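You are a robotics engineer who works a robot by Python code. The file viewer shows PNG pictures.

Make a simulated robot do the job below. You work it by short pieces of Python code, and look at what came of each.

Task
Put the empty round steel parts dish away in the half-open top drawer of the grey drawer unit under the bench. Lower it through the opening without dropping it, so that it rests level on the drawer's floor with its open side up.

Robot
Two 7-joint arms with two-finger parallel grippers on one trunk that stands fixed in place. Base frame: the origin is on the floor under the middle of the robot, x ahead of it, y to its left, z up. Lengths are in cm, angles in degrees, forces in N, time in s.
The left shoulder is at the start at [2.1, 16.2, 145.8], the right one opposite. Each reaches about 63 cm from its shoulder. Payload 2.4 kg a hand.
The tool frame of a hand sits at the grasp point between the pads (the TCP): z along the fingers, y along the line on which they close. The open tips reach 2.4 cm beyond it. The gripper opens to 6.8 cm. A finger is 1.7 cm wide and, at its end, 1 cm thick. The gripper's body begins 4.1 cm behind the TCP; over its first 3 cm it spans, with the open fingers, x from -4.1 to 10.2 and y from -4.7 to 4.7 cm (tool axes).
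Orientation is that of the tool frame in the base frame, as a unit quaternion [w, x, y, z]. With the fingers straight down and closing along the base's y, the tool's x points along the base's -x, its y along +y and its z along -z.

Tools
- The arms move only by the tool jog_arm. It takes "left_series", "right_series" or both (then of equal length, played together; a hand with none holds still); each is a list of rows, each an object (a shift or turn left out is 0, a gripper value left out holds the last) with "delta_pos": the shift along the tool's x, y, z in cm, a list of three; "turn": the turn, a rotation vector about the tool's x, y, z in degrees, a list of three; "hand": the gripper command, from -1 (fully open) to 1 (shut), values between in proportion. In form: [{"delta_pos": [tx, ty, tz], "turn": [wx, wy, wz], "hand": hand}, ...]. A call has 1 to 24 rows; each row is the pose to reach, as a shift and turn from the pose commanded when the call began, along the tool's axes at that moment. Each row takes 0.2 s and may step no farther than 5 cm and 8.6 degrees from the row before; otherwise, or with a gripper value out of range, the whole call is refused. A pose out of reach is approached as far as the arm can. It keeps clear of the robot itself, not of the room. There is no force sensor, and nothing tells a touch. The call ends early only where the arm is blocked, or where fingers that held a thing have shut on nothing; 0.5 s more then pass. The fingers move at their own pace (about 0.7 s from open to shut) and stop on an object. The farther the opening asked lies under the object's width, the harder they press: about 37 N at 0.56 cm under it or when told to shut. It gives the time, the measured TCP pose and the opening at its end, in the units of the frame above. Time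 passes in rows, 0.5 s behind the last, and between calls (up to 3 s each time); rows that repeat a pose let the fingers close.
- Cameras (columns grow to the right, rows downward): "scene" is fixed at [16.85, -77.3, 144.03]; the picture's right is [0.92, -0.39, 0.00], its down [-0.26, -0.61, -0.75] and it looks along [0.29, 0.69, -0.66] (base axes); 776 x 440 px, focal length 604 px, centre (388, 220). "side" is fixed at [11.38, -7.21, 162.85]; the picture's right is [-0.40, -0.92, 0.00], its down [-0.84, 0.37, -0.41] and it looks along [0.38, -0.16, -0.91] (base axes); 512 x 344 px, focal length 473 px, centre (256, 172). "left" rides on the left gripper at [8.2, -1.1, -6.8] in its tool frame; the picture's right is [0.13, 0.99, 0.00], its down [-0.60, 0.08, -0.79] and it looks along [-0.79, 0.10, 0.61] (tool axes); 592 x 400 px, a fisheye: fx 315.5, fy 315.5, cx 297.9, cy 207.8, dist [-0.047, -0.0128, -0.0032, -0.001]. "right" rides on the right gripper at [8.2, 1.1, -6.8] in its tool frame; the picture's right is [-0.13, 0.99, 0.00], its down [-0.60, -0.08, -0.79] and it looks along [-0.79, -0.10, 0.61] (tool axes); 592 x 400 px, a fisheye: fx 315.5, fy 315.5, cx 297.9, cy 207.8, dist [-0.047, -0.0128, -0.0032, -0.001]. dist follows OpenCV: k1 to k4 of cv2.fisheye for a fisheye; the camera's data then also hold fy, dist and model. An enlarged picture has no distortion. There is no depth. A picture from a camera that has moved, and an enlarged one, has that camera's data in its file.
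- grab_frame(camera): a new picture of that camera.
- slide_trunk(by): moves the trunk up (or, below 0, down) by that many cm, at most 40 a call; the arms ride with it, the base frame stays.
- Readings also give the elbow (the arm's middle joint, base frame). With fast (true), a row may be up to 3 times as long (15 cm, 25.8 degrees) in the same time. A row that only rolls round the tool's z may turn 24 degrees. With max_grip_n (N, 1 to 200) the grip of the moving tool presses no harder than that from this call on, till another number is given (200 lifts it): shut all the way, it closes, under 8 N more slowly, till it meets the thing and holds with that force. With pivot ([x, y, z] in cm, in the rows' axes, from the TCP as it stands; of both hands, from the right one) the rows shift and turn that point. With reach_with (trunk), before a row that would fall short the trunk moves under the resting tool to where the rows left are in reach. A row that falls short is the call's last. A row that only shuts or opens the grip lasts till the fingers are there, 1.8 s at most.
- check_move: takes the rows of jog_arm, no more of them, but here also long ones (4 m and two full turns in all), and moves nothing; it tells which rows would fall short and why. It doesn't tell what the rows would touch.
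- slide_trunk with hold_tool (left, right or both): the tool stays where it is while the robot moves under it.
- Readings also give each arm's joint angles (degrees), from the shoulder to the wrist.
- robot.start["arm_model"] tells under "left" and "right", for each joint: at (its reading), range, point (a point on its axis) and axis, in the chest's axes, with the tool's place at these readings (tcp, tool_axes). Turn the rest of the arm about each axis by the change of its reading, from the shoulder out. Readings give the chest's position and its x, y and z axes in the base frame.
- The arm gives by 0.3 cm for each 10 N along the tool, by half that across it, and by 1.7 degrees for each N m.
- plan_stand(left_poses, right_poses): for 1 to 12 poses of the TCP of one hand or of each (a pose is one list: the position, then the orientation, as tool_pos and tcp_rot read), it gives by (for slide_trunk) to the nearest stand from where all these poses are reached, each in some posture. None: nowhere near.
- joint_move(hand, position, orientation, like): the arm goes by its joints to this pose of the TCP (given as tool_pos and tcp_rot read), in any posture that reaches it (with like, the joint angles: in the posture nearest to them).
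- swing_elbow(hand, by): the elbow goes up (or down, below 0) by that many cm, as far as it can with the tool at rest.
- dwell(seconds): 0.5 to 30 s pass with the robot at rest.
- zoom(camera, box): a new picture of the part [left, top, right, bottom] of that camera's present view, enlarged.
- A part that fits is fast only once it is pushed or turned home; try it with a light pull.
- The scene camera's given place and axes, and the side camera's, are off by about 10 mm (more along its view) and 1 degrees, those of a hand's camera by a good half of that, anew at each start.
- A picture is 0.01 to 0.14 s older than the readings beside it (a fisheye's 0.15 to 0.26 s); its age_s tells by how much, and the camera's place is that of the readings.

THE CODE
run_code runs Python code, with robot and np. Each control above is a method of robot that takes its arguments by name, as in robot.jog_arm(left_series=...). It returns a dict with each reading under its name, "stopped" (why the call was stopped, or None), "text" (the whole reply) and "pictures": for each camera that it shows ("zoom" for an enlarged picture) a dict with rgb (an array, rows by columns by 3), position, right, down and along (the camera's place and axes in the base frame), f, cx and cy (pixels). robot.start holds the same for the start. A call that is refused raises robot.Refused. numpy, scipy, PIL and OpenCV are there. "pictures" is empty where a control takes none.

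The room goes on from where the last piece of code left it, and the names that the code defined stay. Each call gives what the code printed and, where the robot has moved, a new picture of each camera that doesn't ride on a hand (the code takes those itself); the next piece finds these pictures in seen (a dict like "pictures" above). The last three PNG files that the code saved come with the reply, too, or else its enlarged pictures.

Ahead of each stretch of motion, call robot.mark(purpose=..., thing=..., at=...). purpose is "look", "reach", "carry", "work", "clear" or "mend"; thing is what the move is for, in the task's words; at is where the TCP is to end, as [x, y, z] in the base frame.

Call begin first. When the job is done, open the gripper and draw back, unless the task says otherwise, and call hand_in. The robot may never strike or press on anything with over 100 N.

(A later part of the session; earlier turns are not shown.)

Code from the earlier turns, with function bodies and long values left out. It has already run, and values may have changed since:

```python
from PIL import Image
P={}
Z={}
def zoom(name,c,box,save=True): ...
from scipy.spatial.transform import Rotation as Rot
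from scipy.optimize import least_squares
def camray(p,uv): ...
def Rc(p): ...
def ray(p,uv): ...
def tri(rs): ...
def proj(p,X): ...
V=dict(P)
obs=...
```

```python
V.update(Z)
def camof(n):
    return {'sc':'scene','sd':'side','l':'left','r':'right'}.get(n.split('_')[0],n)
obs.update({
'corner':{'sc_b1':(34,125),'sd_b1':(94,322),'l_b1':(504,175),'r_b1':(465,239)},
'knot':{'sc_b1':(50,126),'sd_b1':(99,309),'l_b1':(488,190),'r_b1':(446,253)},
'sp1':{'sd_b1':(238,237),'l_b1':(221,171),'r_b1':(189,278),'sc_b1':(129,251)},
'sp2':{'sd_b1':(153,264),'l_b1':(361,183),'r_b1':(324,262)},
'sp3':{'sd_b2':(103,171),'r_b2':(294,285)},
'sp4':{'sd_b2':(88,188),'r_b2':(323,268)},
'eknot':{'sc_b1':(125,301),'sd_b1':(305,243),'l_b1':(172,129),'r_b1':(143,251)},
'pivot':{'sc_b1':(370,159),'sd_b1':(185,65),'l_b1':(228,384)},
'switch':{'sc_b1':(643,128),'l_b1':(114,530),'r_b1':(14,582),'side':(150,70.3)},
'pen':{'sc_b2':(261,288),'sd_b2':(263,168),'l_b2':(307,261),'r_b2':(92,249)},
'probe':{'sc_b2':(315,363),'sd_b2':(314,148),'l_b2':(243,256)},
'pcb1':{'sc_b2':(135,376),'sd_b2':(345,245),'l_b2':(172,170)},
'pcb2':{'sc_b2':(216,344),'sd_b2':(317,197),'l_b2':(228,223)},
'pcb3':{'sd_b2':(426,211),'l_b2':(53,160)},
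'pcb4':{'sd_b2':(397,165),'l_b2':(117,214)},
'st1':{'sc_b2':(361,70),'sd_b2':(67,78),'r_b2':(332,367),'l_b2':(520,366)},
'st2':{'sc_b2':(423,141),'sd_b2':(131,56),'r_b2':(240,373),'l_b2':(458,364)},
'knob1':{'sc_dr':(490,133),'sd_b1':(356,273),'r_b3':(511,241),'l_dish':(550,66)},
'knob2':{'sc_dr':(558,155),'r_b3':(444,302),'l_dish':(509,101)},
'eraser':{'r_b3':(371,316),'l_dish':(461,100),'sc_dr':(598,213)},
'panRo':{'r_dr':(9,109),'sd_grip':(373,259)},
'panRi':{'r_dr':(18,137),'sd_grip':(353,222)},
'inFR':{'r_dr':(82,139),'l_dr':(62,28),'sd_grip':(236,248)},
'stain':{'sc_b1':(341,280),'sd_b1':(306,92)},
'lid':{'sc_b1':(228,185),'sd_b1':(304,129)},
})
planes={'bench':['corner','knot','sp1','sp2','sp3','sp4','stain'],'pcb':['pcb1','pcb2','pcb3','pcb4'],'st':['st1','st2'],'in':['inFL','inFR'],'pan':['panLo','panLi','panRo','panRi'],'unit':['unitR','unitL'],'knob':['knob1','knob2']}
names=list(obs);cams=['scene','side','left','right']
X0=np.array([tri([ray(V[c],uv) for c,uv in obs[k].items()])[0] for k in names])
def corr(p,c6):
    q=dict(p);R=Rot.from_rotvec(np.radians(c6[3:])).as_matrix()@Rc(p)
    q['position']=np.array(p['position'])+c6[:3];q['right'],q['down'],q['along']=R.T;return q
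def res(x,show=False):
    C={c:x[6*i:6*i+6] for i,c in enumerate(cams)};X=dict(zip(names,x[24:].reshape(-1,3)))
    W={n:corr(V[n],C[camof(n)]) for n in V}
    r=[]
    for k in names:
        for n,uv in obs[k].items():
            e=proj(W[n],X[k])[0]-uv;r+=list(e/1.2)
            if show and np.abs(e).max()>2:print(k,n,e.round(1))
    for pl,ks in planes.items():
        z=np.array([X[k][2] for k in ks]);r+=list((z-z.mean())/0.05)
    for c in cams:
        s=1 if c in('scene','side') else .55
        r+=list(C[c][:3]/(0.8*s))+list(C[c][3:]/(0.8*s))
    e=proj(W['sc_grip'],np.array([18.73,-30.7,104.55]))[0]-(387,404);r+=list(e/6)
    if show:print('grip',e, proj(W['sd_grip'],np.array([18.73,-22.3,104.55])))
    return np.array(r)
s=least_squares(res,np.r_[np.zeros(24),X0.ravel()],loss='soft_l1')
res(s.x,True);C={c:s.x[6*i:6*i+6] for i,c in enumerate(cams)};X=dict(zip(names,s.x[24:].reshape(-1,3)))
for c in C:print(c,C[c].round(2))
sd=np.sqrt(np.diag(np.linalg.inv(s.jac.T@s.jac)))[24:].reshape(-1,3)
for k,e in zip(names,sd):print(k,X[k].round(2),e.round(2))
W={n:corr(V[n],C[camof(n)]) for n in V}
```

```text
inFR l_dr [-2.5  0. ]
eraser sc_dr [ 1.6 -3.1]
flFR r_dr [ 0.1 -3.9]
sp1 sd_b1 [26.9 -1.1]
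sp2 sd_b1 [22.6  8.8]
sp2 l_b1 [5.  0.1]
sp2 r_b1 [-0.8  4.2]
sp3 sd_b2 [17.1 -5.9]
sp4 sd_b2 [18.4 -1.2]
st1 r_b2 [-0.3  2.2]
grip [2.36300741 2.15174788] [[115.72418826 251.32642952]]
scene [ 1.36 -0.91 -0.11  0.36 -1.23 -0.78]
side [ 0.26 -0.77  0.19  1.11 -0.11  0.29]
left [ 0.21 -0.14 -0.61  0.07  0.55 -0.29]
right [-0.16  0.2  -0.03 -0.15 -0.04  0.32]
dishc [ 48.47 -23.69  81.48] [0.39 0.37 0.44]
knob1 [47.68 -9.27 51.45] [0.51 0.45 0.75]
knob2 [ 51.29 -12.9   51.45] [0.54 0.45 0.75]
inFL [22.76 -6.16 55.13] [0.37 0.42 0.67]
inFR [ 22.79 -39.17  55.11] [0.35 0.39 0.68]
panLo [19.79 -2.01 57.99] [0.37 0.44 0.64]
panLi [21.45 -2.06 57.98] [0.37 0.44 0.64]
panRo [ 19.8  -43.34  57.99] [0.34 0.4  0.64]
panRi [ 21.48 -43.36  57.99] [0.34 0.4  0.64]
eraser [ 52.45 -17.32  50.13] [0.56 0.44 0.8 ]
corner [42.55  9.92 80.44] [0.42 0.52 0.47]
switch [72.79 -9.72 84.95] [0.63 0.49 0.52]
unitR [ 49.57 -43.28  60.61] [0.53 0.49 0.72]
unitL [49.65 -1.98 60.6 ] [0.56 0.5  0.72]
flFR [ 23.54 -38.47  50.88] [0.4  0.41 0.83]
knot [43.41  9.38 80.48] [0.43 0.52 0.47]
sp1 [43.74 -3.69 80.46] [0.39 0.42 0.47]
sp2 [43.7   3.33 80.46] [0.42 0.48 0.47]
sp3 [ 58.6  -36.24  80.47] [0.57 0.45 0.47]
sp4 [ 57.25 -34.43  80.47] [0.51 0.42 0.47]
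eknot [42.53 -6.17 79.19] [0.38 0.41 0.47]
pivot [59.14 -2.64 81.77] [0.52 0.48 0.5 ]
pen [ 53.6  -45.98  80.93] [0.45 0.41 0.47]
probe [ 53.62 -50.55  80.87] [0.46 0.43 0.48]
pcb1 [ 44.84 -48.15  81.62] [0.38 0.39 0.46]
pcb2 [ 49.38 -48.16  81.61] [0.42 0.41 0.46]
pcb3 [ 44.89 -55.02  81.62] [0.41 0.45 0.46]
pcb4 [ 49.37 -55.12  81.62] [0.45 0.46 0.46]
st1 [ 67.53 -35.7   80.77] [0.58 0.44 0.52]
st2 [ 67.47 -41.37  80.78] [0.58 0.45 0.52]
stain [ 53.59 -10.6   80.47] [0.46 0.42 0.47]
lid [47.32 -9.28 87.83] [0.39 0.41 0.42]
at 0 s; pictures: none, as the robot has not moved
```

```python
for k,n in [('sp1','sd_b1'),('sp2','sd_b1')]: obs[k].pop(n,None)
for k in ['sp3','sp4','flFR']: obs.pop(k,None)
planes['bench']=['corner','knot','sp1','stain']
names=list(obs)
X0=np.array([X[k] for k in names])
s=least_squares(res,np.r_[s.x[:24],X0.ravel()],loss='soft_l1')
res(s.x,True);C={c:s.x[6*i:6*i+6] for i,c in enumerate(cams)};X=dict(zip(names,s.x[24:].reshape(-1,3)))
for c in C:print(c,C[c].round(2))
for k in names:print(k,X[k].round(2))
zoom('sc_d2','scene',[360,212,490,305],False)
zoom('sd_d2','side',[215,108,310,188],False)
zoom('r_d2','right',[288,150,394,240],False)
V.update(Z);W={n:corr(V[n],C[camof(n)]) for n in V}
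for n in ['sc_d2','sd_d2','r_d2']:
    im=Image.fromarray(V[n]['rgb']);im.resize((im.width*2,im.height*2),Image.LANCZOS).save(n+'.png')
```

```text
inFR l_dr [-2.4 -0. ]
eraser r_b3 [-0.2 -2.3]
eraser sc_dr [ 1.5 -3. ]
corner l_b1 [-0.1  2.4]
sp2 r_b1 [-0.1  3.5]
grip [2.15213233 2.35040348] [[123.38229224 250.51460942]]
scene [ 1.3  -0.87 -0.03  0.28 -1.33 -0.78]
side [ 0.28 -0.3   0.08  0.83 -0.16  0.2 ]
left [ 0.21 -0.17 -0.65 -0.01  0.47 -0.28]
right [-0.21  0.1  -0.03 -0.19 -0.18  0.35]
dishc [ 48.52 -23.72  81.52]
knob1 [47.76 -9.39 51.52]
knob2 [ 51.38 -13.01  51.52]
inFL [22.84 -6.26 55.14]
inFR [ 22.88 -39.28  55.12]
panLo [19.87 -2.12 58.  ]
panLi [21.53 -2.16 57.99]
panRo [ 19.88 -43.44  58.  ]
panRi [ 21.56 -43.46  58.  ]
eraser [ 52.54 -17.43  50.19]
corner [42.59  9.86 80.45]
switch [72.82 -9.78 85.04]
unitR [ 49.68 -43.4   60.66]
unitL [49.72 -2.08 60.65]
knot [43.45  9.32 80.49]
sp1 [43.78 -3.78 80.48]
sp2 [43.31  2.95 80.87]
eknot [42.59 -6.23 79.21]
pivot [59.18 -2.69 81.81]
pen [ 53.64 -46.04  81.04]
probe [ 53.67 -50.6   80.97]
pcb1 [ 44.89 -48.19  81.7 ]
pcb2 [ 49.42 -48.21  81.69]
pcb3 [ 44.94 -55.07  81.7 ]
pcb4 [ 49.42 -55.17  81.7 ]
st1 [ 67.57 -35.76  80.88]
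st2 [ 67.51 -41.43  80.89]
stain [ 53.66 -10.62  80.49]
lid [47.39 -9.24 87.81]
sc_d2 (440, 776, 3) {'position': array([ 16.85, -77.3 , 144.03]), 'right': array([ 0.9222, -0.3867,  0.    ]), 'down': array([-0.2567, -0.6123, -0.7478]), 'along': array([ 0.2891,  0.6896, -0.6639]), 'f': 2859.7, 'cx': 212.9, 'cy': 37.8, 'age_s': 0.031}
sd_d2 (344, 512, 3) {'position': array([ 11.38,  -7.21, 162.85]), 'right': array([-0.4023, -0.9155,  0.    ]), 'down': array([-0.8352,  0.367 , -0.4096]), 'along': array([ 0.375 , -0.1648, -0.9123]), 'f': 2032.0, 'cx': 228.1, 'cy': 275.2, 'age_s': 0.022}
r_d2 (592, 592, 3) {'position': array([ 10.53, -25.47, 113.68]), 'right': array([ 0.1273,  0.9919, -0.0027]), 'down': array([ 0.6036, -0.0752,  0.7938]), 'along': array([ 0.7871, -0.1027, -0.6082]), 'f': 1681.5, 'cx': 53.2, 'cy': 368.3, 'age_s': 0.239}
at 0 s; pictures: sc_d2.png, sd_d2.png, r_d2.png
```

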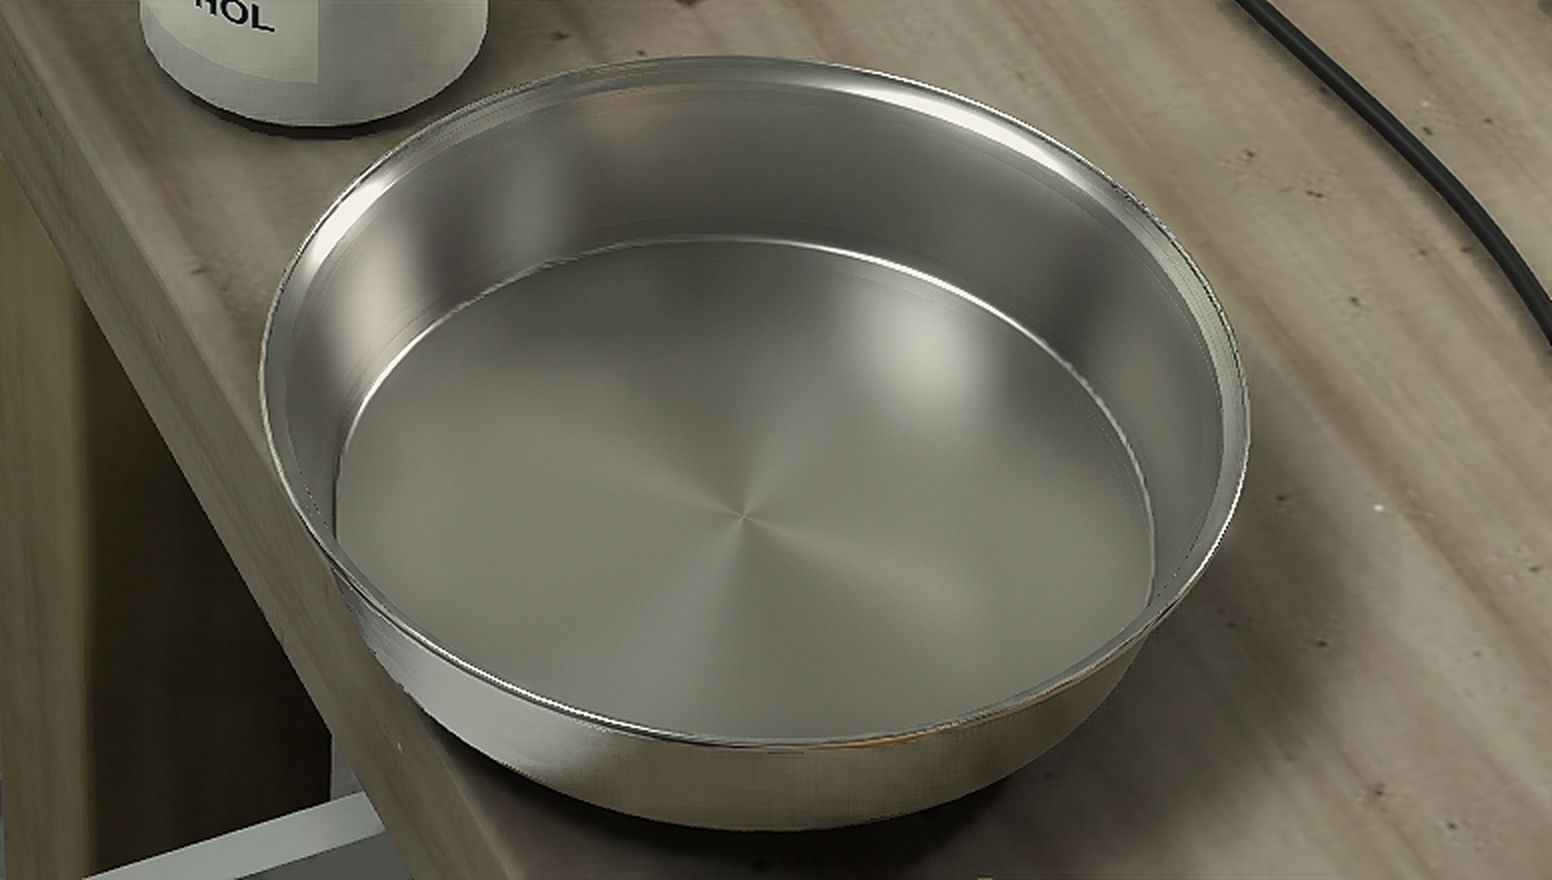

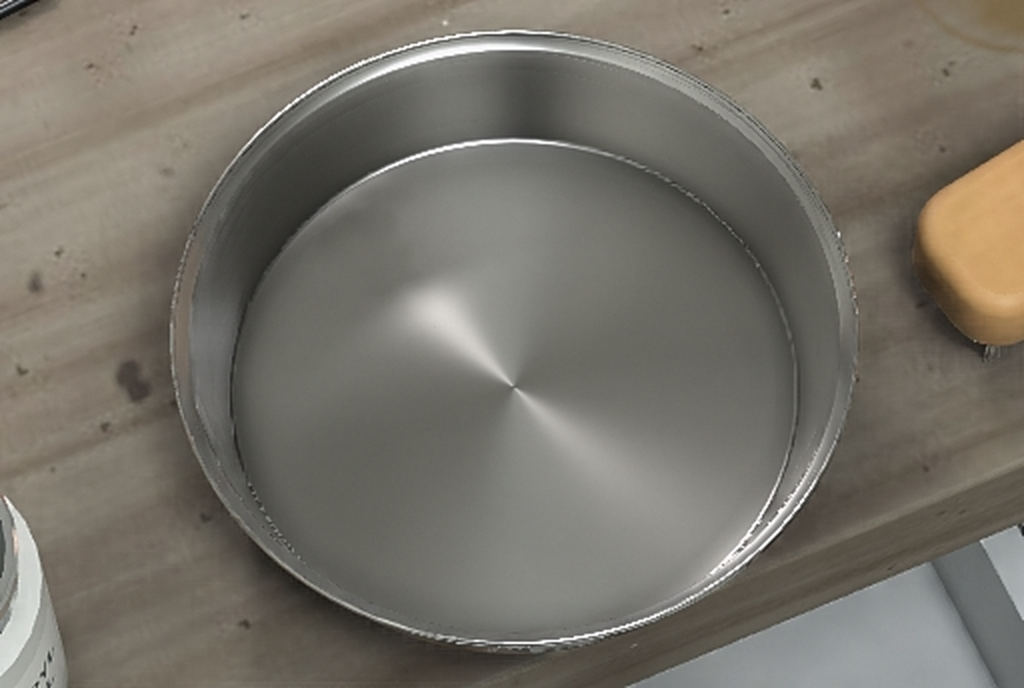

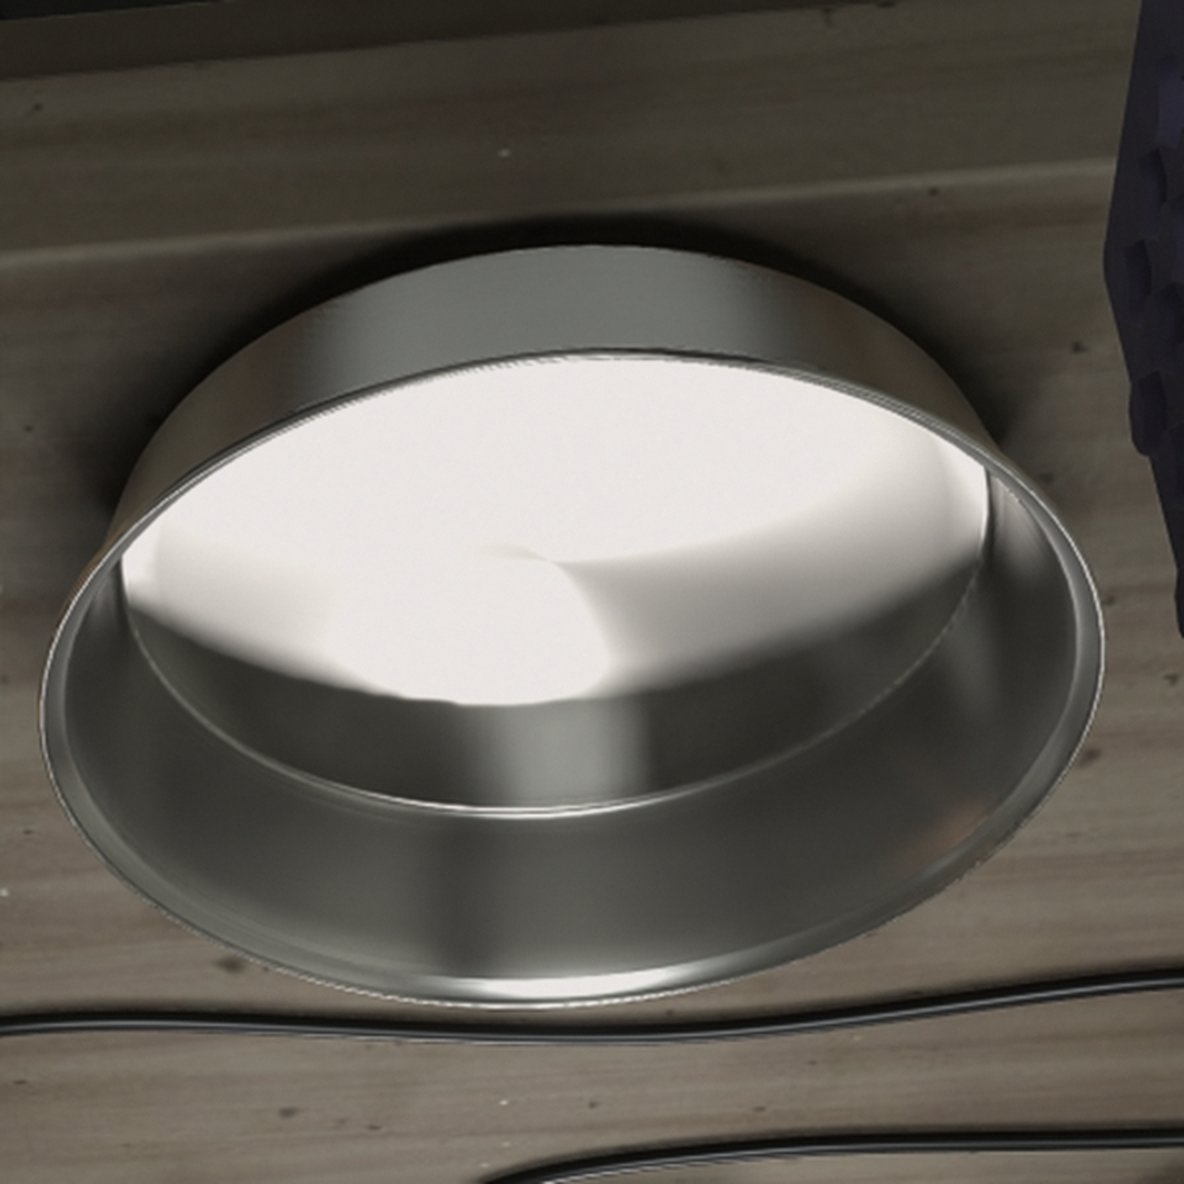

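```python
def onz(p,uv,z):
    o,d=ray(p,uv);return o+d*(z-o[2])/d[2]
rim={'sc_d2':[(258,380),(740,54),(1251,420),(780,748),(400,145),(1100,172),(1150,630),(500,688),(330,562),(1000,706)],
'sd_d2':[(169,340),(515,29),(859,335),(515,646),(280,112),(780,148),(760,551),(290,571)],
'r_d2':[(40,715),(620,348),(1105,640),(530,1008),(300,412),(900,408),(900,914),(200,935)]}
flo={'sc_d2':[(335,510),(720,237),(1155,545),(500,287),(1000,310),(1100,406)],
'sd_d2':[(232,395),(515,139),(797,385),(340,193),(700,202)],
'r_d2':[(123,570),(530,810),(988,505),(300,766),(800,745)]}
bot={'sc_d2':[(780,830),(600,806),(430,713),(1000,781)],'r_d2':[(600,245),(400,275),(800,283),(200,378)]}
lip={'sc_d2':[(286,385),(1222,420),(735,86),(1000,144)],'sd_d2':[(191,340),(515,52),(837,340)],'r_d2':[(64,705),(1078,630),(530,979)]}
def fitc(d):
    def f(x):
        return [np.hypot(*(onz(W[n],np.array(uv)/2,x[2])[:2]-x[:2]))-x[3] for n in d for uv in d[n]]
    s=least_squares(f,[48.5,-23.7,83,7]);return s.x.round(2),np.abs(s.fun).max().round(2)
for n,d in [('rim',rim),('lip',lip),('flo',flo),('bot',bot)]:print(n,fitc(d))
def fitc2(d,c):
    def f(x):
        return [np.hypot(*(onz(W[n],np.array(uv)/2,x[0])[:2]-c))-x[1] for n in d for uv in d[n]]
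    s=least_squares(f,[83,7]);return s.x.round(2),np.abs(s.fun).max().round(2)
c=fitc(rim)[0][:2]
for n,d in [('rim',rim),('lip',lip),('flo',flo),('bot',bot)]:print(n,fitc2(d,c))
# brush, bottle
for uv in [(152,275),(170,308),(245,216),(269,245)]: print('brush',onz(W['sd_b2'],uv,83.3).round(1))
print(tri([ray(W['sd_b2'],(208,260)),ray(W['sc_b2'],(72,180)),ray(W['r_b2'],(218,195))]))
# drawer floor: junction of left wall and floor
def ony(p,uv,y):
    o,d=ray(p,uv);return o+d*(y-o[1])/d[1]
for uv in [(140,228),(330,163),(532,97)]:print('floorL',ony(W['sc_dr'],uv,-6.26).round(2))
for uv in [(122,178),(508,55)]:print('topL',ony(W['sc_dr'],uv,-6.26).round(2))
for uv in [(108,40),(251,415)]:print('floorR',ony(W['l_dr'],uv,-39.28).round(2))
for uv in [(62,28),(220,413)]:print('topR',ony(W['l_dr'],uv,-39.28).round(2))
for uv in [(0,258),(1110,165)]:print('edge',onz(W['r_d2'],np.array(uv)/2,80.5).round(2))
def onx(p,uv,x):
    o,d=ray(p,uv);return o+d*(x-o[0])/d[0]
print('under',onx(W['r_d2'],(0,40),42.6),onx(W['l_b1'],(495,130),42.6))
```

```text
rim (array([ 48.49, -23.7 ,  84.57,   7.46]), np.float64(0.19))
lip (array([ 48.5 , -23.7 ,  84.32,   7.03]), np.float64(0.15))
flo (array([ 48.53, -23.66,  81.59,   6.28]), np.float64(0.09))
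bot (array([ 48.54, -23.79,  81.7 ,   6.46]), np.float64(0.05))
rim (array([84.57,  7.45]), np.float64(0.19))
lip (array([84.32,  7.03]), np.float64(0.15))
flo (array([81.63,  6.28]), np.float64(0.12))
bot (array([81.83,  6.57]), np.float64(0.1))
brush [ 47.7 -33.3  83.3]
brush [ 44.8 -33.3  83.3]
brush [ 49.3 -41.8  83.3]
brush [ 46.5 -42.2  83.3]
(array([ 47.21898586, -37.65160779,  83.16595276]), [0.01, 0.14, 0.14])
floorL [23.3  -6.26 49.51]
floorL [36.87 -6.26 49.85]
floorL [52.41 -6.26 49.89]
topL [22.85 -6.26 55.2 ]
topL [50.41 -6.26 55.35]
floorR [ 23.83 -39.28  49.6 ]
floorR [ 54.78 -39.28  49.55]
topR [ 22.9  -39.28  54.83]
topR [ 51.27 -39.28  55.53]
edge [ 42.62 -30.97  80.5 ]
edge [ 42.62 -16.07  80.5 ]
under [ 42.6        -31.056073    76.90511212] [42.6         9.88529656 76.79768744]
at 0 s; pictures: none, as the robot has not moved
```

```python
from scipy.spatial.transform import Slerp
def q2R(q): return Rot.from_quat([q[1],q[2],q[3],q[0]])
def R2q(R): x,y,z,w=R.as_quat();return [float(w),float(x),float(y),float(z)]
def Rg(t):
    t=np.radians(t);z=np.array([np.sin(t),0,-np.cos(t)]);x=np.array([0,-1.,0]);return Rot.from_matrix(np.c_[x,np.cross(z,x),z])
def mkrows(p0,R0,ps,Rs,hs=None):
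    rows=[]
    for i,(p,R) in enumerate(zip(ps,Rs)):
        r={'delta_pos':[float(v) for v in R0.inv().apply(np.array(p)-p0)],'turn':[float(v) for v in np.degrees((R0.inv()*R).as_rotvec())]}
        if hs is not None and hs[i] is not None:r['hand']=float(hs[i])
        rows.append(r)
    return rows
def ease(n,a=0.3):
    t=np.linspace(0,1,2001);v=np.minimum(1,np.minimum(t,1-t)/a);s=np.cumsum(v);s/=s[-1]
    return np.interp(np.arange(1,n+1)/n,t,s)
def pose(r): return np.array(r['right_tool_pos']),q2R(r['right_tcp_rot'])
last=robot.start
RG=Rg(16.5);G=np.array([41.4,-23.7,84.4]);ax=RG.apply([0,0,1])
pre=G-5.5*ax;print(pre)
for nm,ps in [('pick',[pre,G]),('place',[[30.4,-23.7,53.5]]),('all',[pre,G,[26,-23.7,86],[26,-23.7,70],[30.4,-23.7,53.5]])]:
    print(nm,robot.plan_stand(right_poses=[[float(v) for v in p]+R2q(RG) for p in ps])['text'])
p0,R0=pose(last)
for dz in [19,21,23]:
    tgt=pre+[0,0,dz];S=ease(16);sl=Slerp([0,1],Rot.concatenate([R0,RG]))
    rows=mkrows(p0,R0,[p0+(tgt-p0)*u for u in S]+[G+[0,0,dz]],[sl(min(u,1)) for u in S]+[RG])
    print(dz,robot.check_move(right_series=rows)['text'])
m=robot.start['arm_model']['right'];pt=np.array(m['point']);print(np.linalg.norm(pt[3]-pt[1]),np.linalg.norm(pt[5]-pt[3]))
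```

```text
[ 39.8379156  -23.7         89.67350854]
pick by: -30.0
place by: -50.0
all by: None
19 every row is in reach
21 every row is in reach
23 every row is in reach
24.05764119775669 22.23703892158306
at 0 s; pictures: scene, side
```

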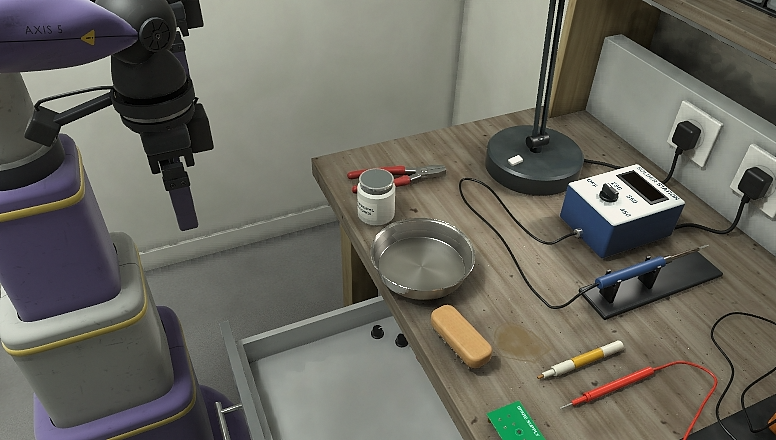

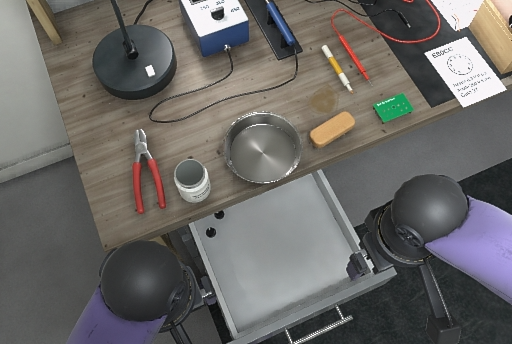

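```python
dz=22
tgt=pre+[0,0,dz];S=ease(12);sl=Slerp([0,1],Rot.concatenate([R0,RG]))
for tot in [40,42,44]:
    ex=[G+[0,0,dz],G+[0,0,dz+3],[25.6,-23.7,87+dz],[25.6,-23.7,58+tot],[29.5,-23.7,55+tot],[29.5,-23.7,53+tot]]
    rows=mkrows(p0,R0,[p0+(tgt-p0)*u for u in S]+ex,[sl(min(u,1)) for u in S]+[RG]*len(ex))
    print(tot,robot.check_move(right_series=rows)['text'])
```

```text
40 every row is in reach
42 every row is in reach
44 every row is in reach
at 0 s; pictures: scene, side
```

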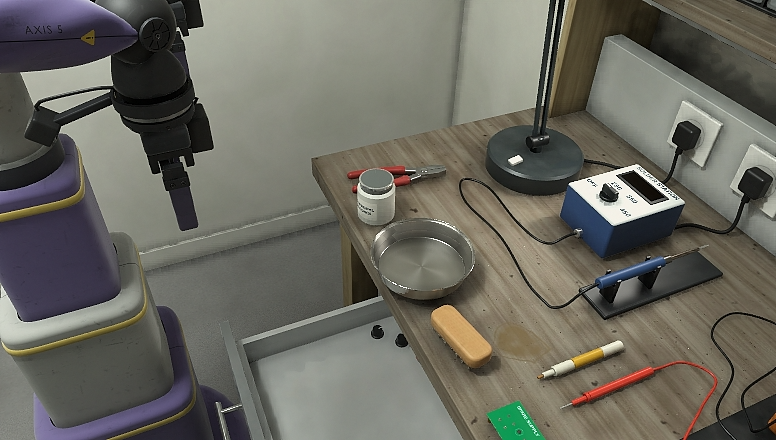

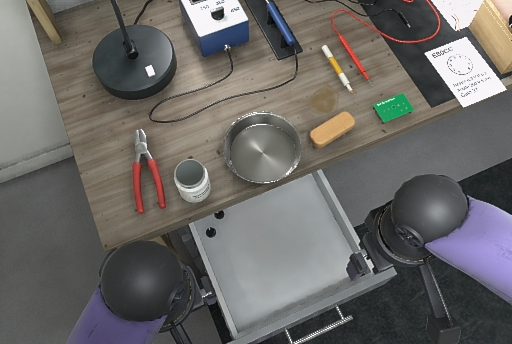

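```python
robot.mark(purpose='reach',thing='round steel parts dish',at=[41.4,-23.7,84.4])
tgt=pre+[0,0,21];S=ease(14,0.2)
rows=mkrows(p0,R0,[p0+(tgt-p0)*u for u in S],[sl(min(u,1)) for u in S],[-1+1.0*min(u,1) for u in S])
last=robot.jog_arm(right_series=rows);print(last['text'])
p,R=pose(last)
if last['stopped'] is None and np.linalg.norm(p-tgt)<1:
    P1={c:robot.grab_frame(camera=c)['pictures'][c] for c in ['right']}
    uv=proj(P1['right'],np.array([48.5,-23.7,83]))[0];print(uv)
    last=robot.slide_trunk(by=-21);print(last['text'])
for c in ['left','right']:
    P[c+'2']=robot.grab_frame(camera=c)['pictures'][c]
    Image.fromarray(P[c+'2']['rgb']).resize((1184,800),Image.LANCZOS).save(c+'.png')
```

```text
t: 3.9
left_tool_pos: [22.94, -1.61, 108.53]
left_tcp_rot: [0.005, -0.001, 1.0, 0.003]
left_width: 6.77
left_joint angles: [10.4, -1.0, -48.6, 95.5, 6.0, -103.2, 49.7]
left_elbow: [8.07, 13.93, 122.36]
right_tool_pos: [39.72, -23.89, 110.58]
right_tcp_rot: [-0.103, 0.7, -0.699, 0.104]
right_width: 3.43
right_joint angles: [31.9, 41.9, -42.4, 78.1, 45.3, -66.8, -67.6]
right_elbow: [13.82, -30.85, 130.7]
right joints allow a turn about the tool's z of: [310.0, -120.0]
trunk travel left (down, up): [-67.1, 17.8]
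chest position: [0.46, 1.32, 145.95]
chest axes: [[1.0, 0.0, -0.0064], [0.0, 1.0, -0.0087], [0.0064, 0.0087, 0.9999]]
[295.27389169  -1.66985352]
t: 7.1
left_tool_pos: [22.9, -1.67, 87.61]
left_tcp_rot: [0.005, -0.001, 1.0, 0.003]
left_width: 6.77
left_joint angles: [10.6, -0.4, -48.9, 98.1, 5.0, -104.1, 49.9]
left_elbow: [7.94, 14.01, 101.24]
right_tool_pos: [39.76, -24.06, 89.66]
right_tcp_rot: [-0.104, 0.7, -0.699, 0.103]
right_width: 3.43
right_joint angles: [32.3, 43.4, -42.2, 81.7, 45.0, -67.4, -65.7]
right_elbow: [13.83, -31.54, 109.52]
trunk travel left (down, up): [-46.1, 38.8]
chest position: [1.34, 1.04, 124.94]
chest axes: [[0.9991, -0.0004, -0.0432], [0.0, 1.0, -0.0086], [0.0432, 0.0086, 0.999]]
at 7 s; pictures: scene, side, left.png, right.png
```

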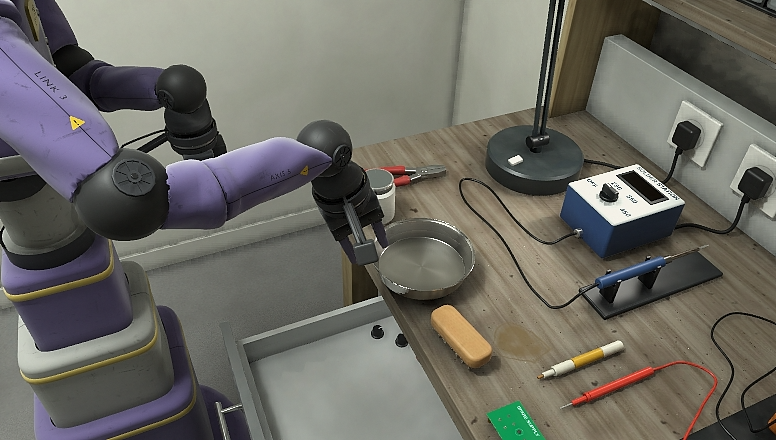

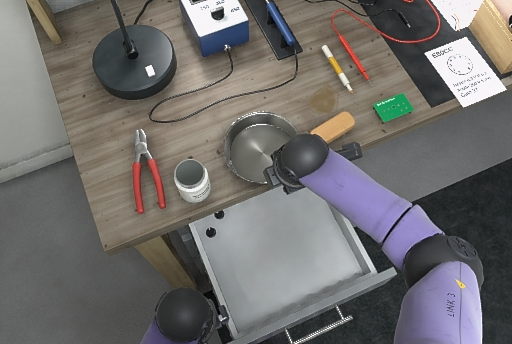

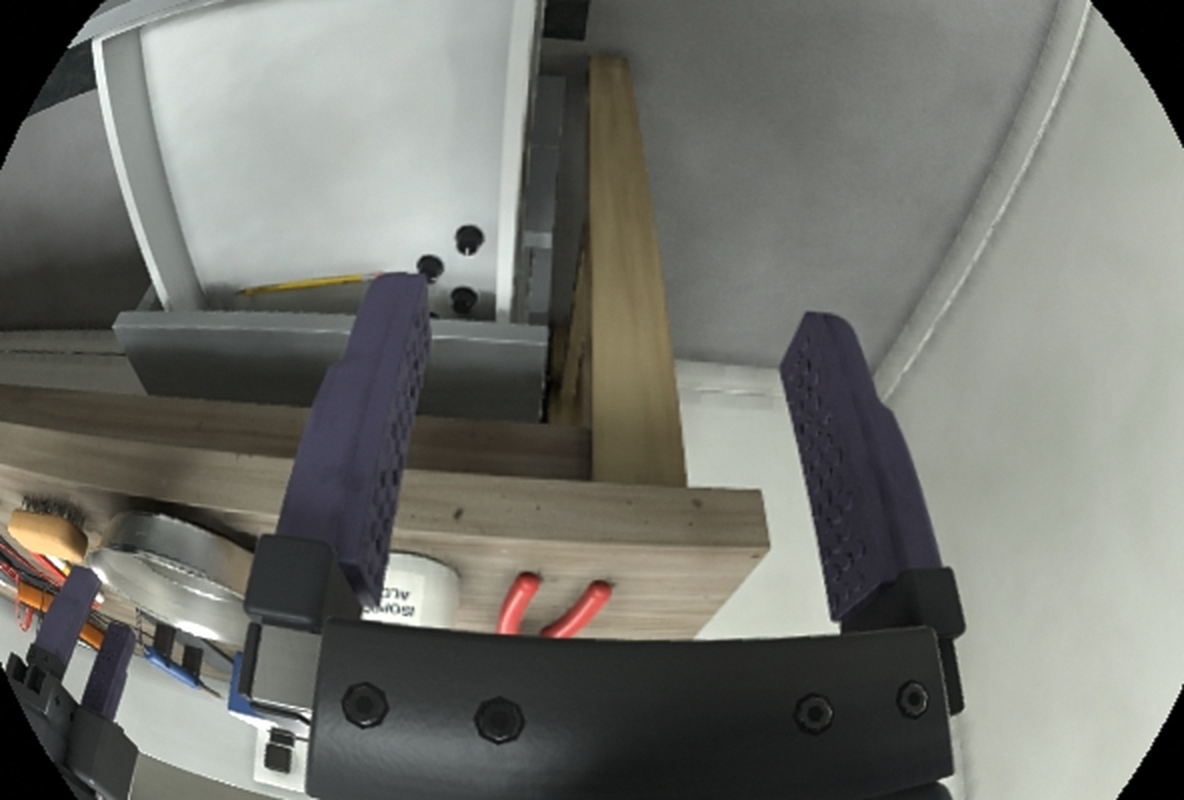

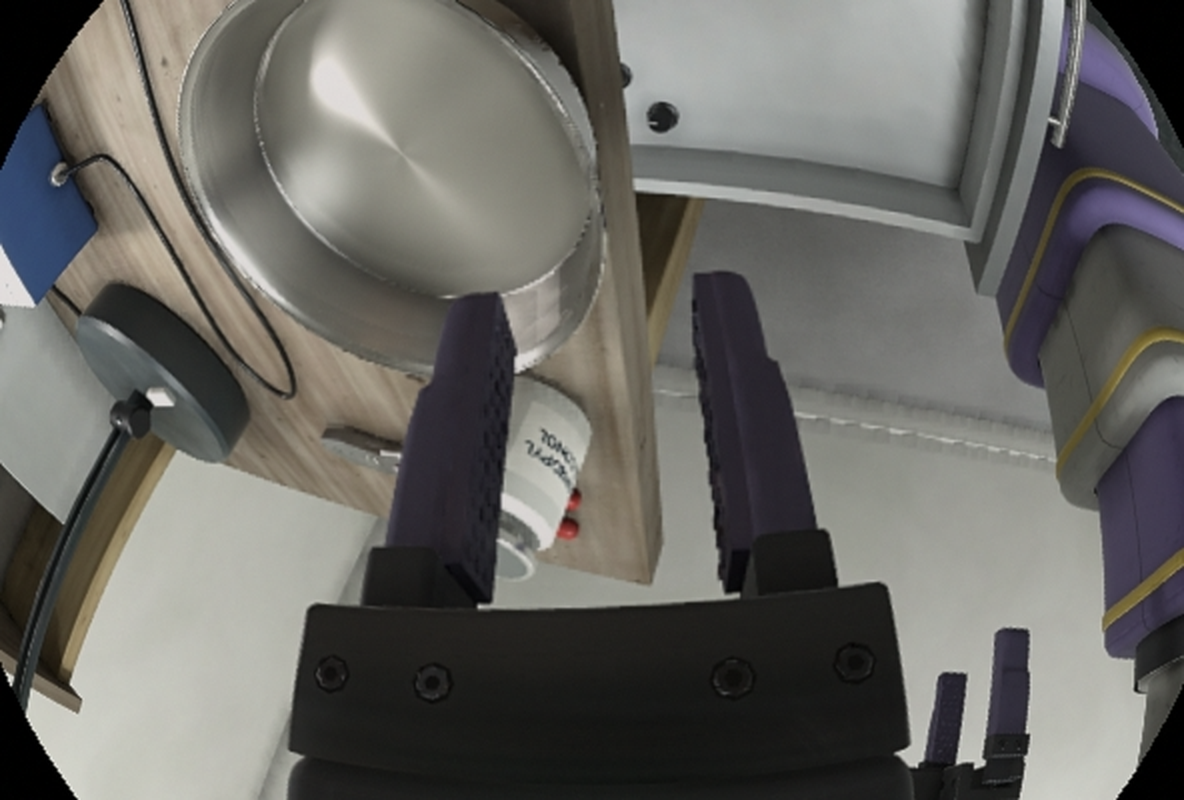

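```python
zoom('r_2a','right',[80,0,340,200])
zoom('r_2b','right',[300,0,550,160])
zoom('l_2a','left',[30,235,150,355])
```

```text
r_2a (592, 592, 3) {'position': array([ 36.91, -32.27,  95.85]), 'right': array([-0.9497,  0.1266, -0.2866]), 'down': array([-0.1553,  0.6044,  0.7815]), 'along': array([ 0.2722,  0.7865, -0.5543]), 'f': 437.3, 'cx': 520.1, 'cy': 549.3, 'age_s': 0.243}
r_2b (592, 592, 3) {'position': array([ 36.91, -32.27,  95.85]), 'right': array([-0.9497,  0.1266, -0.2866]), 'down': array([-0.1553,  0.6044,  0.7815]), 'along': array([ 0.2722,  0.7865, -0.5543]), 'f': 276.9, 'cx': -2.0, 'cy': 593.7, 'age_s': 0.243}
l_2a (592, 592, 3) {'position': array([14.59, -2.86, 94.18]), 'right': array([-0.1321,  0.9912,  0.0073]), 'down': array([0.5969, 0.0736, 0.7989]), 'along': array([ 0.7914,  0.1099, -0.6014]), 'f': 596.6, 'cx': 898.8, 'cy': 20.6, 'age_s': 0.186}
at 7 s; pictures: r_2a.png, r_2b.png, l_2a.png
```

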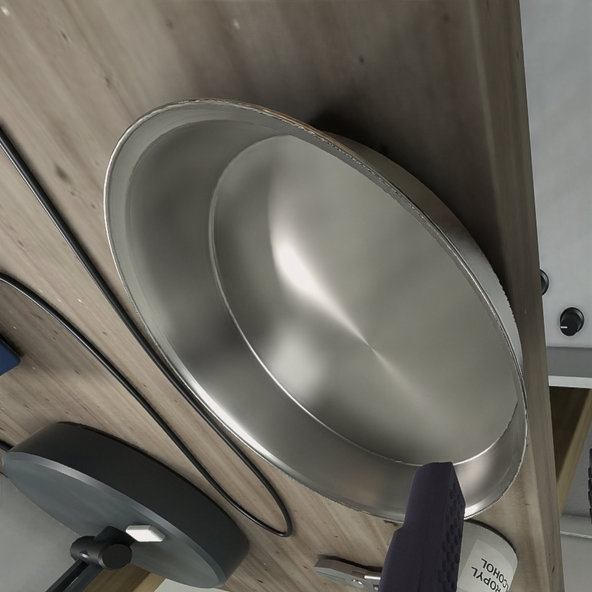

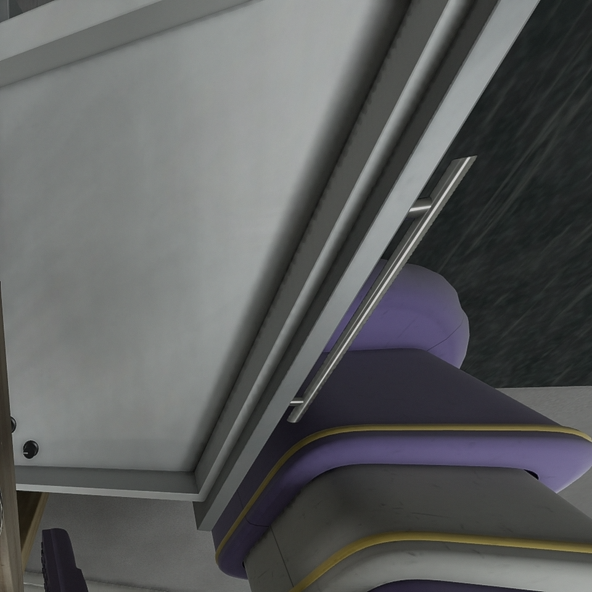

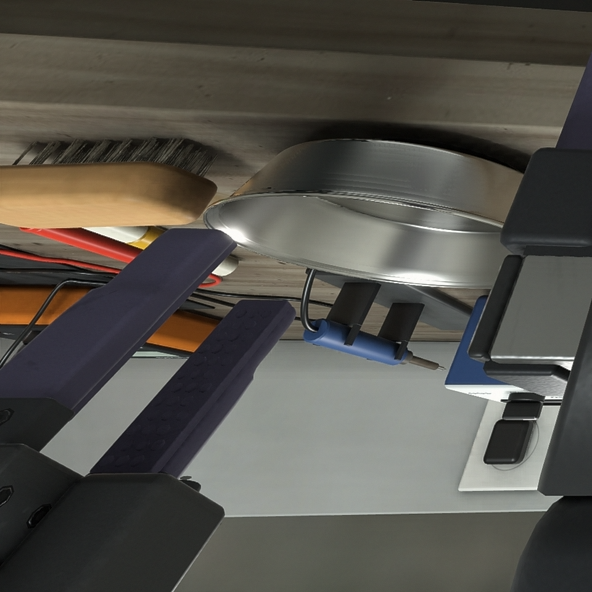

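```python
zoom('l_2b','left',[35,5,285,185])
zoom('l_2c','left',[200,200,400,330])
Image.fromarray(P1['right']['rgb']).resize((1184,800),Image.LANCZOS).save('right1.png')
```

```text
l_2b (592, 592, 3) {'position': array([14.59, -2.86, 94.18]), 'right': array([-0.1321,  0.9912,  0.0073]), 'down': array([0.5969, 0.0736, 0.7989]), 'along': array([ 0.7914,  0.1099, -0.6014]), 'f': 281.4, 'cx': 603.4, 'cy': 603.4, 'age_s': 0.186}
l_2c (592, 592, 3) {'position': array([14.59, -2.86, 94.18]), 'right': array([-0.1321,  0.9912,  0.0073]), 'down': array([0.5969, 0.0736, 0.7989]), 'along': array([ 0.7914,  0.1099, -0.6014]), 'f': 841.8, 'cx': 289.0, 'cy': 125.4, 'age_s': 0.186}
at 7 s; pictures: l_2b.png, l_2c.png, right1.png
```

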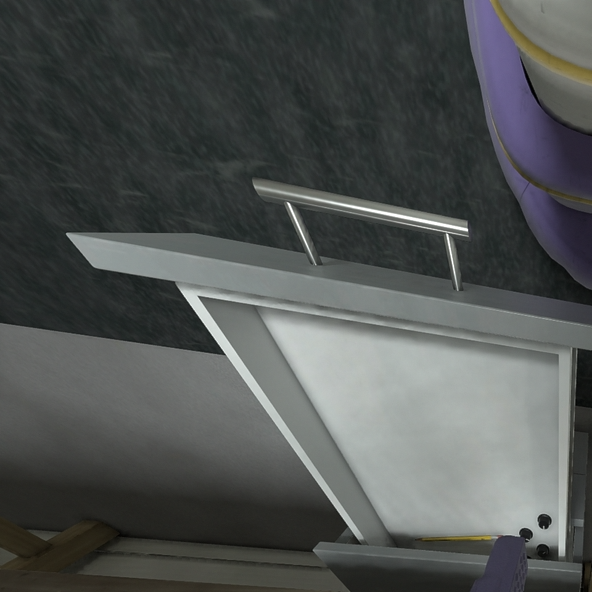

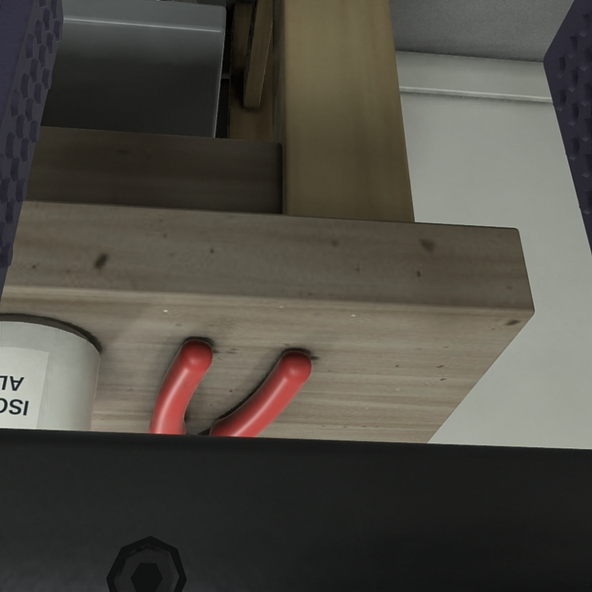

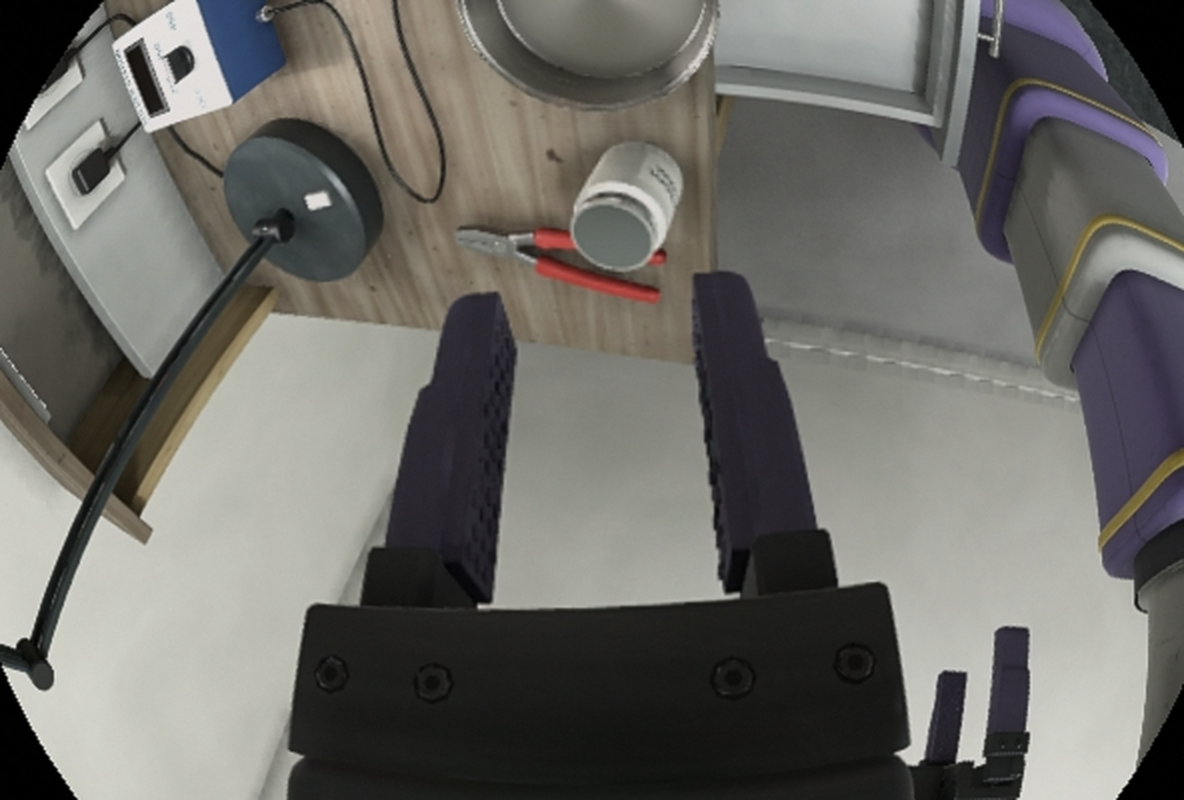

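```python
V.update(Z);V['r_full1']=P1['right'];V['r_full2']=P['right2'];V['l_full2']=P['left2']
add={'dishc':{'r_2a':(372,349),'sc_d2':(371.5,258),'sd_d2':(257.5,193.5)},
'knob1':{'r_2a':(569,324),'l_full2':(234.5,122.5)},
'knob2':{'l_full2':(214.5,136)},
'switch':{'r_2a':(146,535),'r_full1':(158.5,101)},
'inFL':{'r_2b':(198,494),'l_2b':(559,354),'r_full1':(466.5,57)},
'inFR':{'l_2b':(198,296)},
'panRo':{'l_2b':(66,233)},'panRi':{'l_2b':(95,268)},
'panLo':{'r_2b':(212,530)},'panLi':{'r_2b':(198,530)},
'unitR':{'l_2b':(313,551)},'unitL':{'l_2c':(224,31)},
'corner':{'l_2c':(535,311),'r_full2':(326,292)},
'knot':{'l_2c':(513,322)},'sp1':{'l_2c':(165,311)},'eknot':{'l_2c':(101,261)},
'stain':{'r_full1':(277,77.5)},'lid':{'r_full1':(305.5,118)},
}
for k in add: obs[k].update(add[k])
obs.pop('sp2',None)
names=list(obs)
def corr(p,c6):
    q=dict(p);R0=Rc(p);R=R0@Rot.from_rotvec(np.radians(c6[3:])).as_matrix()
    q['position']=np.array(p['position'])+R0@c6[:3];q['right'],q['down'],q['along']=R.T;return q
pR,RR=pose(last)
def res(x,show=False):
    C={c:x[6*i:6*i+6] for i,c in enumerate(cams)};X=dict(zip(names,x[24:].reshape(-1,3)))
    W={n:corr(V[n],C[camof(n)]) for n in used}
    r=[]
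    for k in names:
        for n,uv in obs[k].items():
            e=proj(W[n],X[k])[0]-uv;r+=list(e/1.2)
            if show and np.abs(e).max()>2.5:print(k,n,e.round(1))
    for pl,ks in planes.items():
        z=np.array([X[k][2] for k in ks]);r+=list((z-z.mean())/0.05)
    for c in cams:
        s=1 if c in('scene','side') else .55
        r+=list(C[c][:3]/(0.8*s))+list(C[c][3:]/(0.8*s))
    e=proj(W['sc_grip'],np.array([18.73,-30.7,104.55]))[0]-(387,404);r+=list(e/6)
    return np.array(r)
used={n for k in obs for n in obs[k]}|{'sc_grip'}
s=least_squares(res,np.r_[np.zeros(24),np.array([X[k] for k in names]).ravel()])
s=least_squares(res,s.x,loss='soft_l1',max_nfev=30)
res(s.x,True);C={c:s.x[6*i:6*i+6] for i,c in enumerate(cams)};X=dict(zip(names,s.x[24:].reshape(-1,3)))
for c in C:print(c,C[c].round(2))
sd=np.sqrt(np.diag(np.linalg.inv(s.jac.T@s.jac)))[24:].reshape(-1,3)
for k,e in zip(names,sd):print(k,X[k].round(2),e.round(2))
W={n:corr(V[n],C[camof(n)]) for n in V}
rim['r_2a']=[(2*a,2*b) for a,b in [(104,205),(205,98),(528,430),(300,486),(400,187),(150,345)]]
flo['r_2a']=[(2*a,2*b) for a,b in [(211,225),(300,406),(410,463),(250,346)]]
for n,d in [('rim',rim),('lip',lip),('flo',flo),('bot',bot)]:print(n,fitc(d))
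yl,yr=X['inFL'][1],X['inFR'][1]
for n,uv,y in [('sc_dr',(330,163),yl),('sc_dr',(532,97),yl),('r_2b',(100,469),yl),('r_2a',(570,347),yl),('l_dr',(251,415),yr),('l_2b',(256,308),yr),('l_2b',(395,543),yr)]:print('floor',n,ony(W[n],uv,y).round(2))
for sg in(1,-1):
    t=pR+RR.apply([0.85,sg*1.715,2.4]);print('tip',proj(W['r_full2'],t)*2, proj(W['l_2a'],pR+RR.apply([-0.85,sg*1.715,2.4])))
```

```text
knob2 l_full2 [-0.3  2.6]
inFR l_dr [-3.  -0.1]
eraser r_b3 [-0.2 -2.7]
eraser sc_dr [ 1.8 -3.7]
scene [ 1.43 -0.01 -1.2   0.44  1.71 -0.1 ]
side [-0.   -0.77 -0.37 -0.21 -0.65  0.36]
left [-0.28 -0.21  0.65  0.55 -0.33  0.38]
right [-0.08 -0.23 -0.08 -0.24 -0.09 -0.25]
dishc [ 48.97 -24.07  81.19] [0.1  0.12 0.25]
knob1 [48.41 -9.62 50.47] [0.12 0.12 0.34]
knob2 [ 52.05 -13.29  50.47] [0.13 0.13 0.34]
inFL [23.06 -6.4  54.51] [0.08 0.11 0.3 ]
inFR [ 22.96 -39.74  54.51] [0.15 0.13 0.31]
panLo [20.07 -2.16 57.28] [0.11 0.14 0.28]
panLi [21.75 -2.2  57.28] [0.1  0.13 0.28]
panRo [ 19.93 -43.97  57.29] [0.17 0.14 0.28]
panRi [ 21.65 -43.99  57.28] [0.17 0.14 0.28]
eraser [ 53.18 -17.79  49.21] [0.21 0.14 0.44]
corner [43.21  9.95 79.9 ] [0.15 0.12 0.27]
switch [ 73.74 -10.11  84.65] [0.17 0.22 0.28]
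unitR [ 50.3  -44.23  59.71] [0.27 0.24 0.35]
unitL [50.43 -2.15 59.69] [0.23 0.13 0.35]
knot [44.08  9.38 79.96] [0.15 0.12 0.27]
sp1 [44.33 -3.92 80.  ] [0.11 0.1  0.26]
eknot [43.1  -6.38 78.73] [0.1  0.1  0.26]
pivot [59.95 -2.87 81.36] [0.14 0.17 0.29]
pen [ 54.08 -46.69  80.64] [0.19 0.16 0.27]
probe [ 54.1  -51.3   80.58] [0.22 0.17 0.28]
pcb1 [ 45.2  -48.8   81.35] [0.19 0.15 0.26]
pcb2 [ 49.8  -48.84  81.33] [0.2  0.15 0.26]
pcb3 [ 45.26 -55.78  81.34] [0.23 0.18 0.27]
pcb4 [ 49.79 -55.9   81.34] [0.24 0.19 0.27]
st1 [ 68.28 -36.38  80.43] [0.19 0.2  0.29]
st2 [ 68.2  -42.12  80.45] [0.21 0.2  0.29]
stain [ 54.29 -10.83  79.98] [0.12 0.15 0.27]
lid [47.94 -9.44 87.49] [0.11 0.15 0.27]
rim (array([ 48.93, -24.08,  84.29,   7.56]), np.float64(0.35))
lip (array([ 48.98, -24.06,  83.93,   7.12]), np.float64(0.1))
flo (array([ 49.02, -24.04,  81.2 ,   6.36]), np.float64(0.16))
bot (array([ 48.98, -24.11,  81.27,   6.51]), np.float64(0.03))
floor sc_dr [37.31 -6.4  48.86]
floor sc_dr [53.14 -6.4  48.73]
floor r_2b [36.82 -6.4  49.04]
floor r_2a [48.88 -6.4  48.75]
floor l_dr [ 55.12 -39.74  48.96]
floor l_2b [ 24.35 -39.74  48.96]
floor l_2b [ 57.48 -39.74  49.  ]
tip [[693.46924476 270.95162684]] [[237.82482894 241.41363522]]
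tip [[511.99696631 287.59948672]] [[285.04455731 295.07684226]]
at 7 s; pictures: none, as the robot has not moved
```

```python
G=np.array([41.72,-24.07,84.05])
robot.mark(purpose='reach',thing='round steel parts dish',at=[float(v) for v in G])
p0,R0=pose(last);S=ease(5,0.3);sl=Slerp([0,1],Rot.concatenate([R0,RG]))
rows=mkrows(p0,R0,[p0+(G-p0)*u for u in S]+[G],[sl(min(u,1)) for u in S]+[RG],[None]*5+[1])
last=robot.jog_arm(right_series=rows);print(last['text'])
for c in ['right']:
    P[c+'3']=robot.grab_frame(camera=c)['pictures'][c]
    Image.fromarray(P[c+'3']['rgb']).resize((1184,800),Image.LANCZOS).save(c+'.png')
zoom('l_3a','left',[30,235,150,355]);zoom('sc_3','scene',[360,212,490,305]);
```

```text
t: 9.1
left_tool_pos: [22.93, -1.67, 87.52]
left_tcp_rot: [0.005, -0.001, 1.0, 0.003]
left_width: 6.77
left_joint angles: [10.6, -0.4, -48.9, 97.9, 5.0, -103.9, 49.9]
left_elbow: [8.19, 14.01, 101.38]
right_tool_pos: [41.85, -23.93, 84.26]
right_tcp_rot: [0.106, -0.698, 0.7, -0.105]
right_width: 0.24
right_joint angles: [36.0, 32.7, -44.5, 58.1, 44.2, -55.5, -75.0]
right_elbow: [16.42, -27.83, 108.26]
right joints allow a turn about the tool's z of: [310.0, -110.0]
trunk travel left (down, up): [-46.1, 38.8]
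chest position: [1.29, 1.05, 124.94]
chest axes: [[0.9991, -0.0005, -0.0427], [0.0002, 1.0, -0.0087], [0.0427, 0.0086, 0.999]]
l_3a (592, 592, 3) {'position': array([14.62, -2.91, 94.14]), 'right': array([-0.1312,  0.9913,  0.0068]), 'down': array([0.5956, 0.0732, 0.7999]), 'along': array([ 0.7926,  0.1089, -0.6   ]), 'f': 596.6, 'cx': 898.8, 'cy': 20.6, 'age_s': 0.172}
sc_3 (440, 776, 3) {'position': array([ 16.85, -77.3 , 144.03]), 'right': array([ 0.9222, -0.3867,  0.    ]), 'down': array([-0.2567, -0.6123, -0.7478]), 'along': array([ 0.2891,  0.6896, -0.6639]), 'f': 2859.7, 'cx': 212.9, 'cy': 37.8, 'age_s': 0.021}
at 9 s; pictures: scene, side, right.png, l_3a.png, sc_3.png
```

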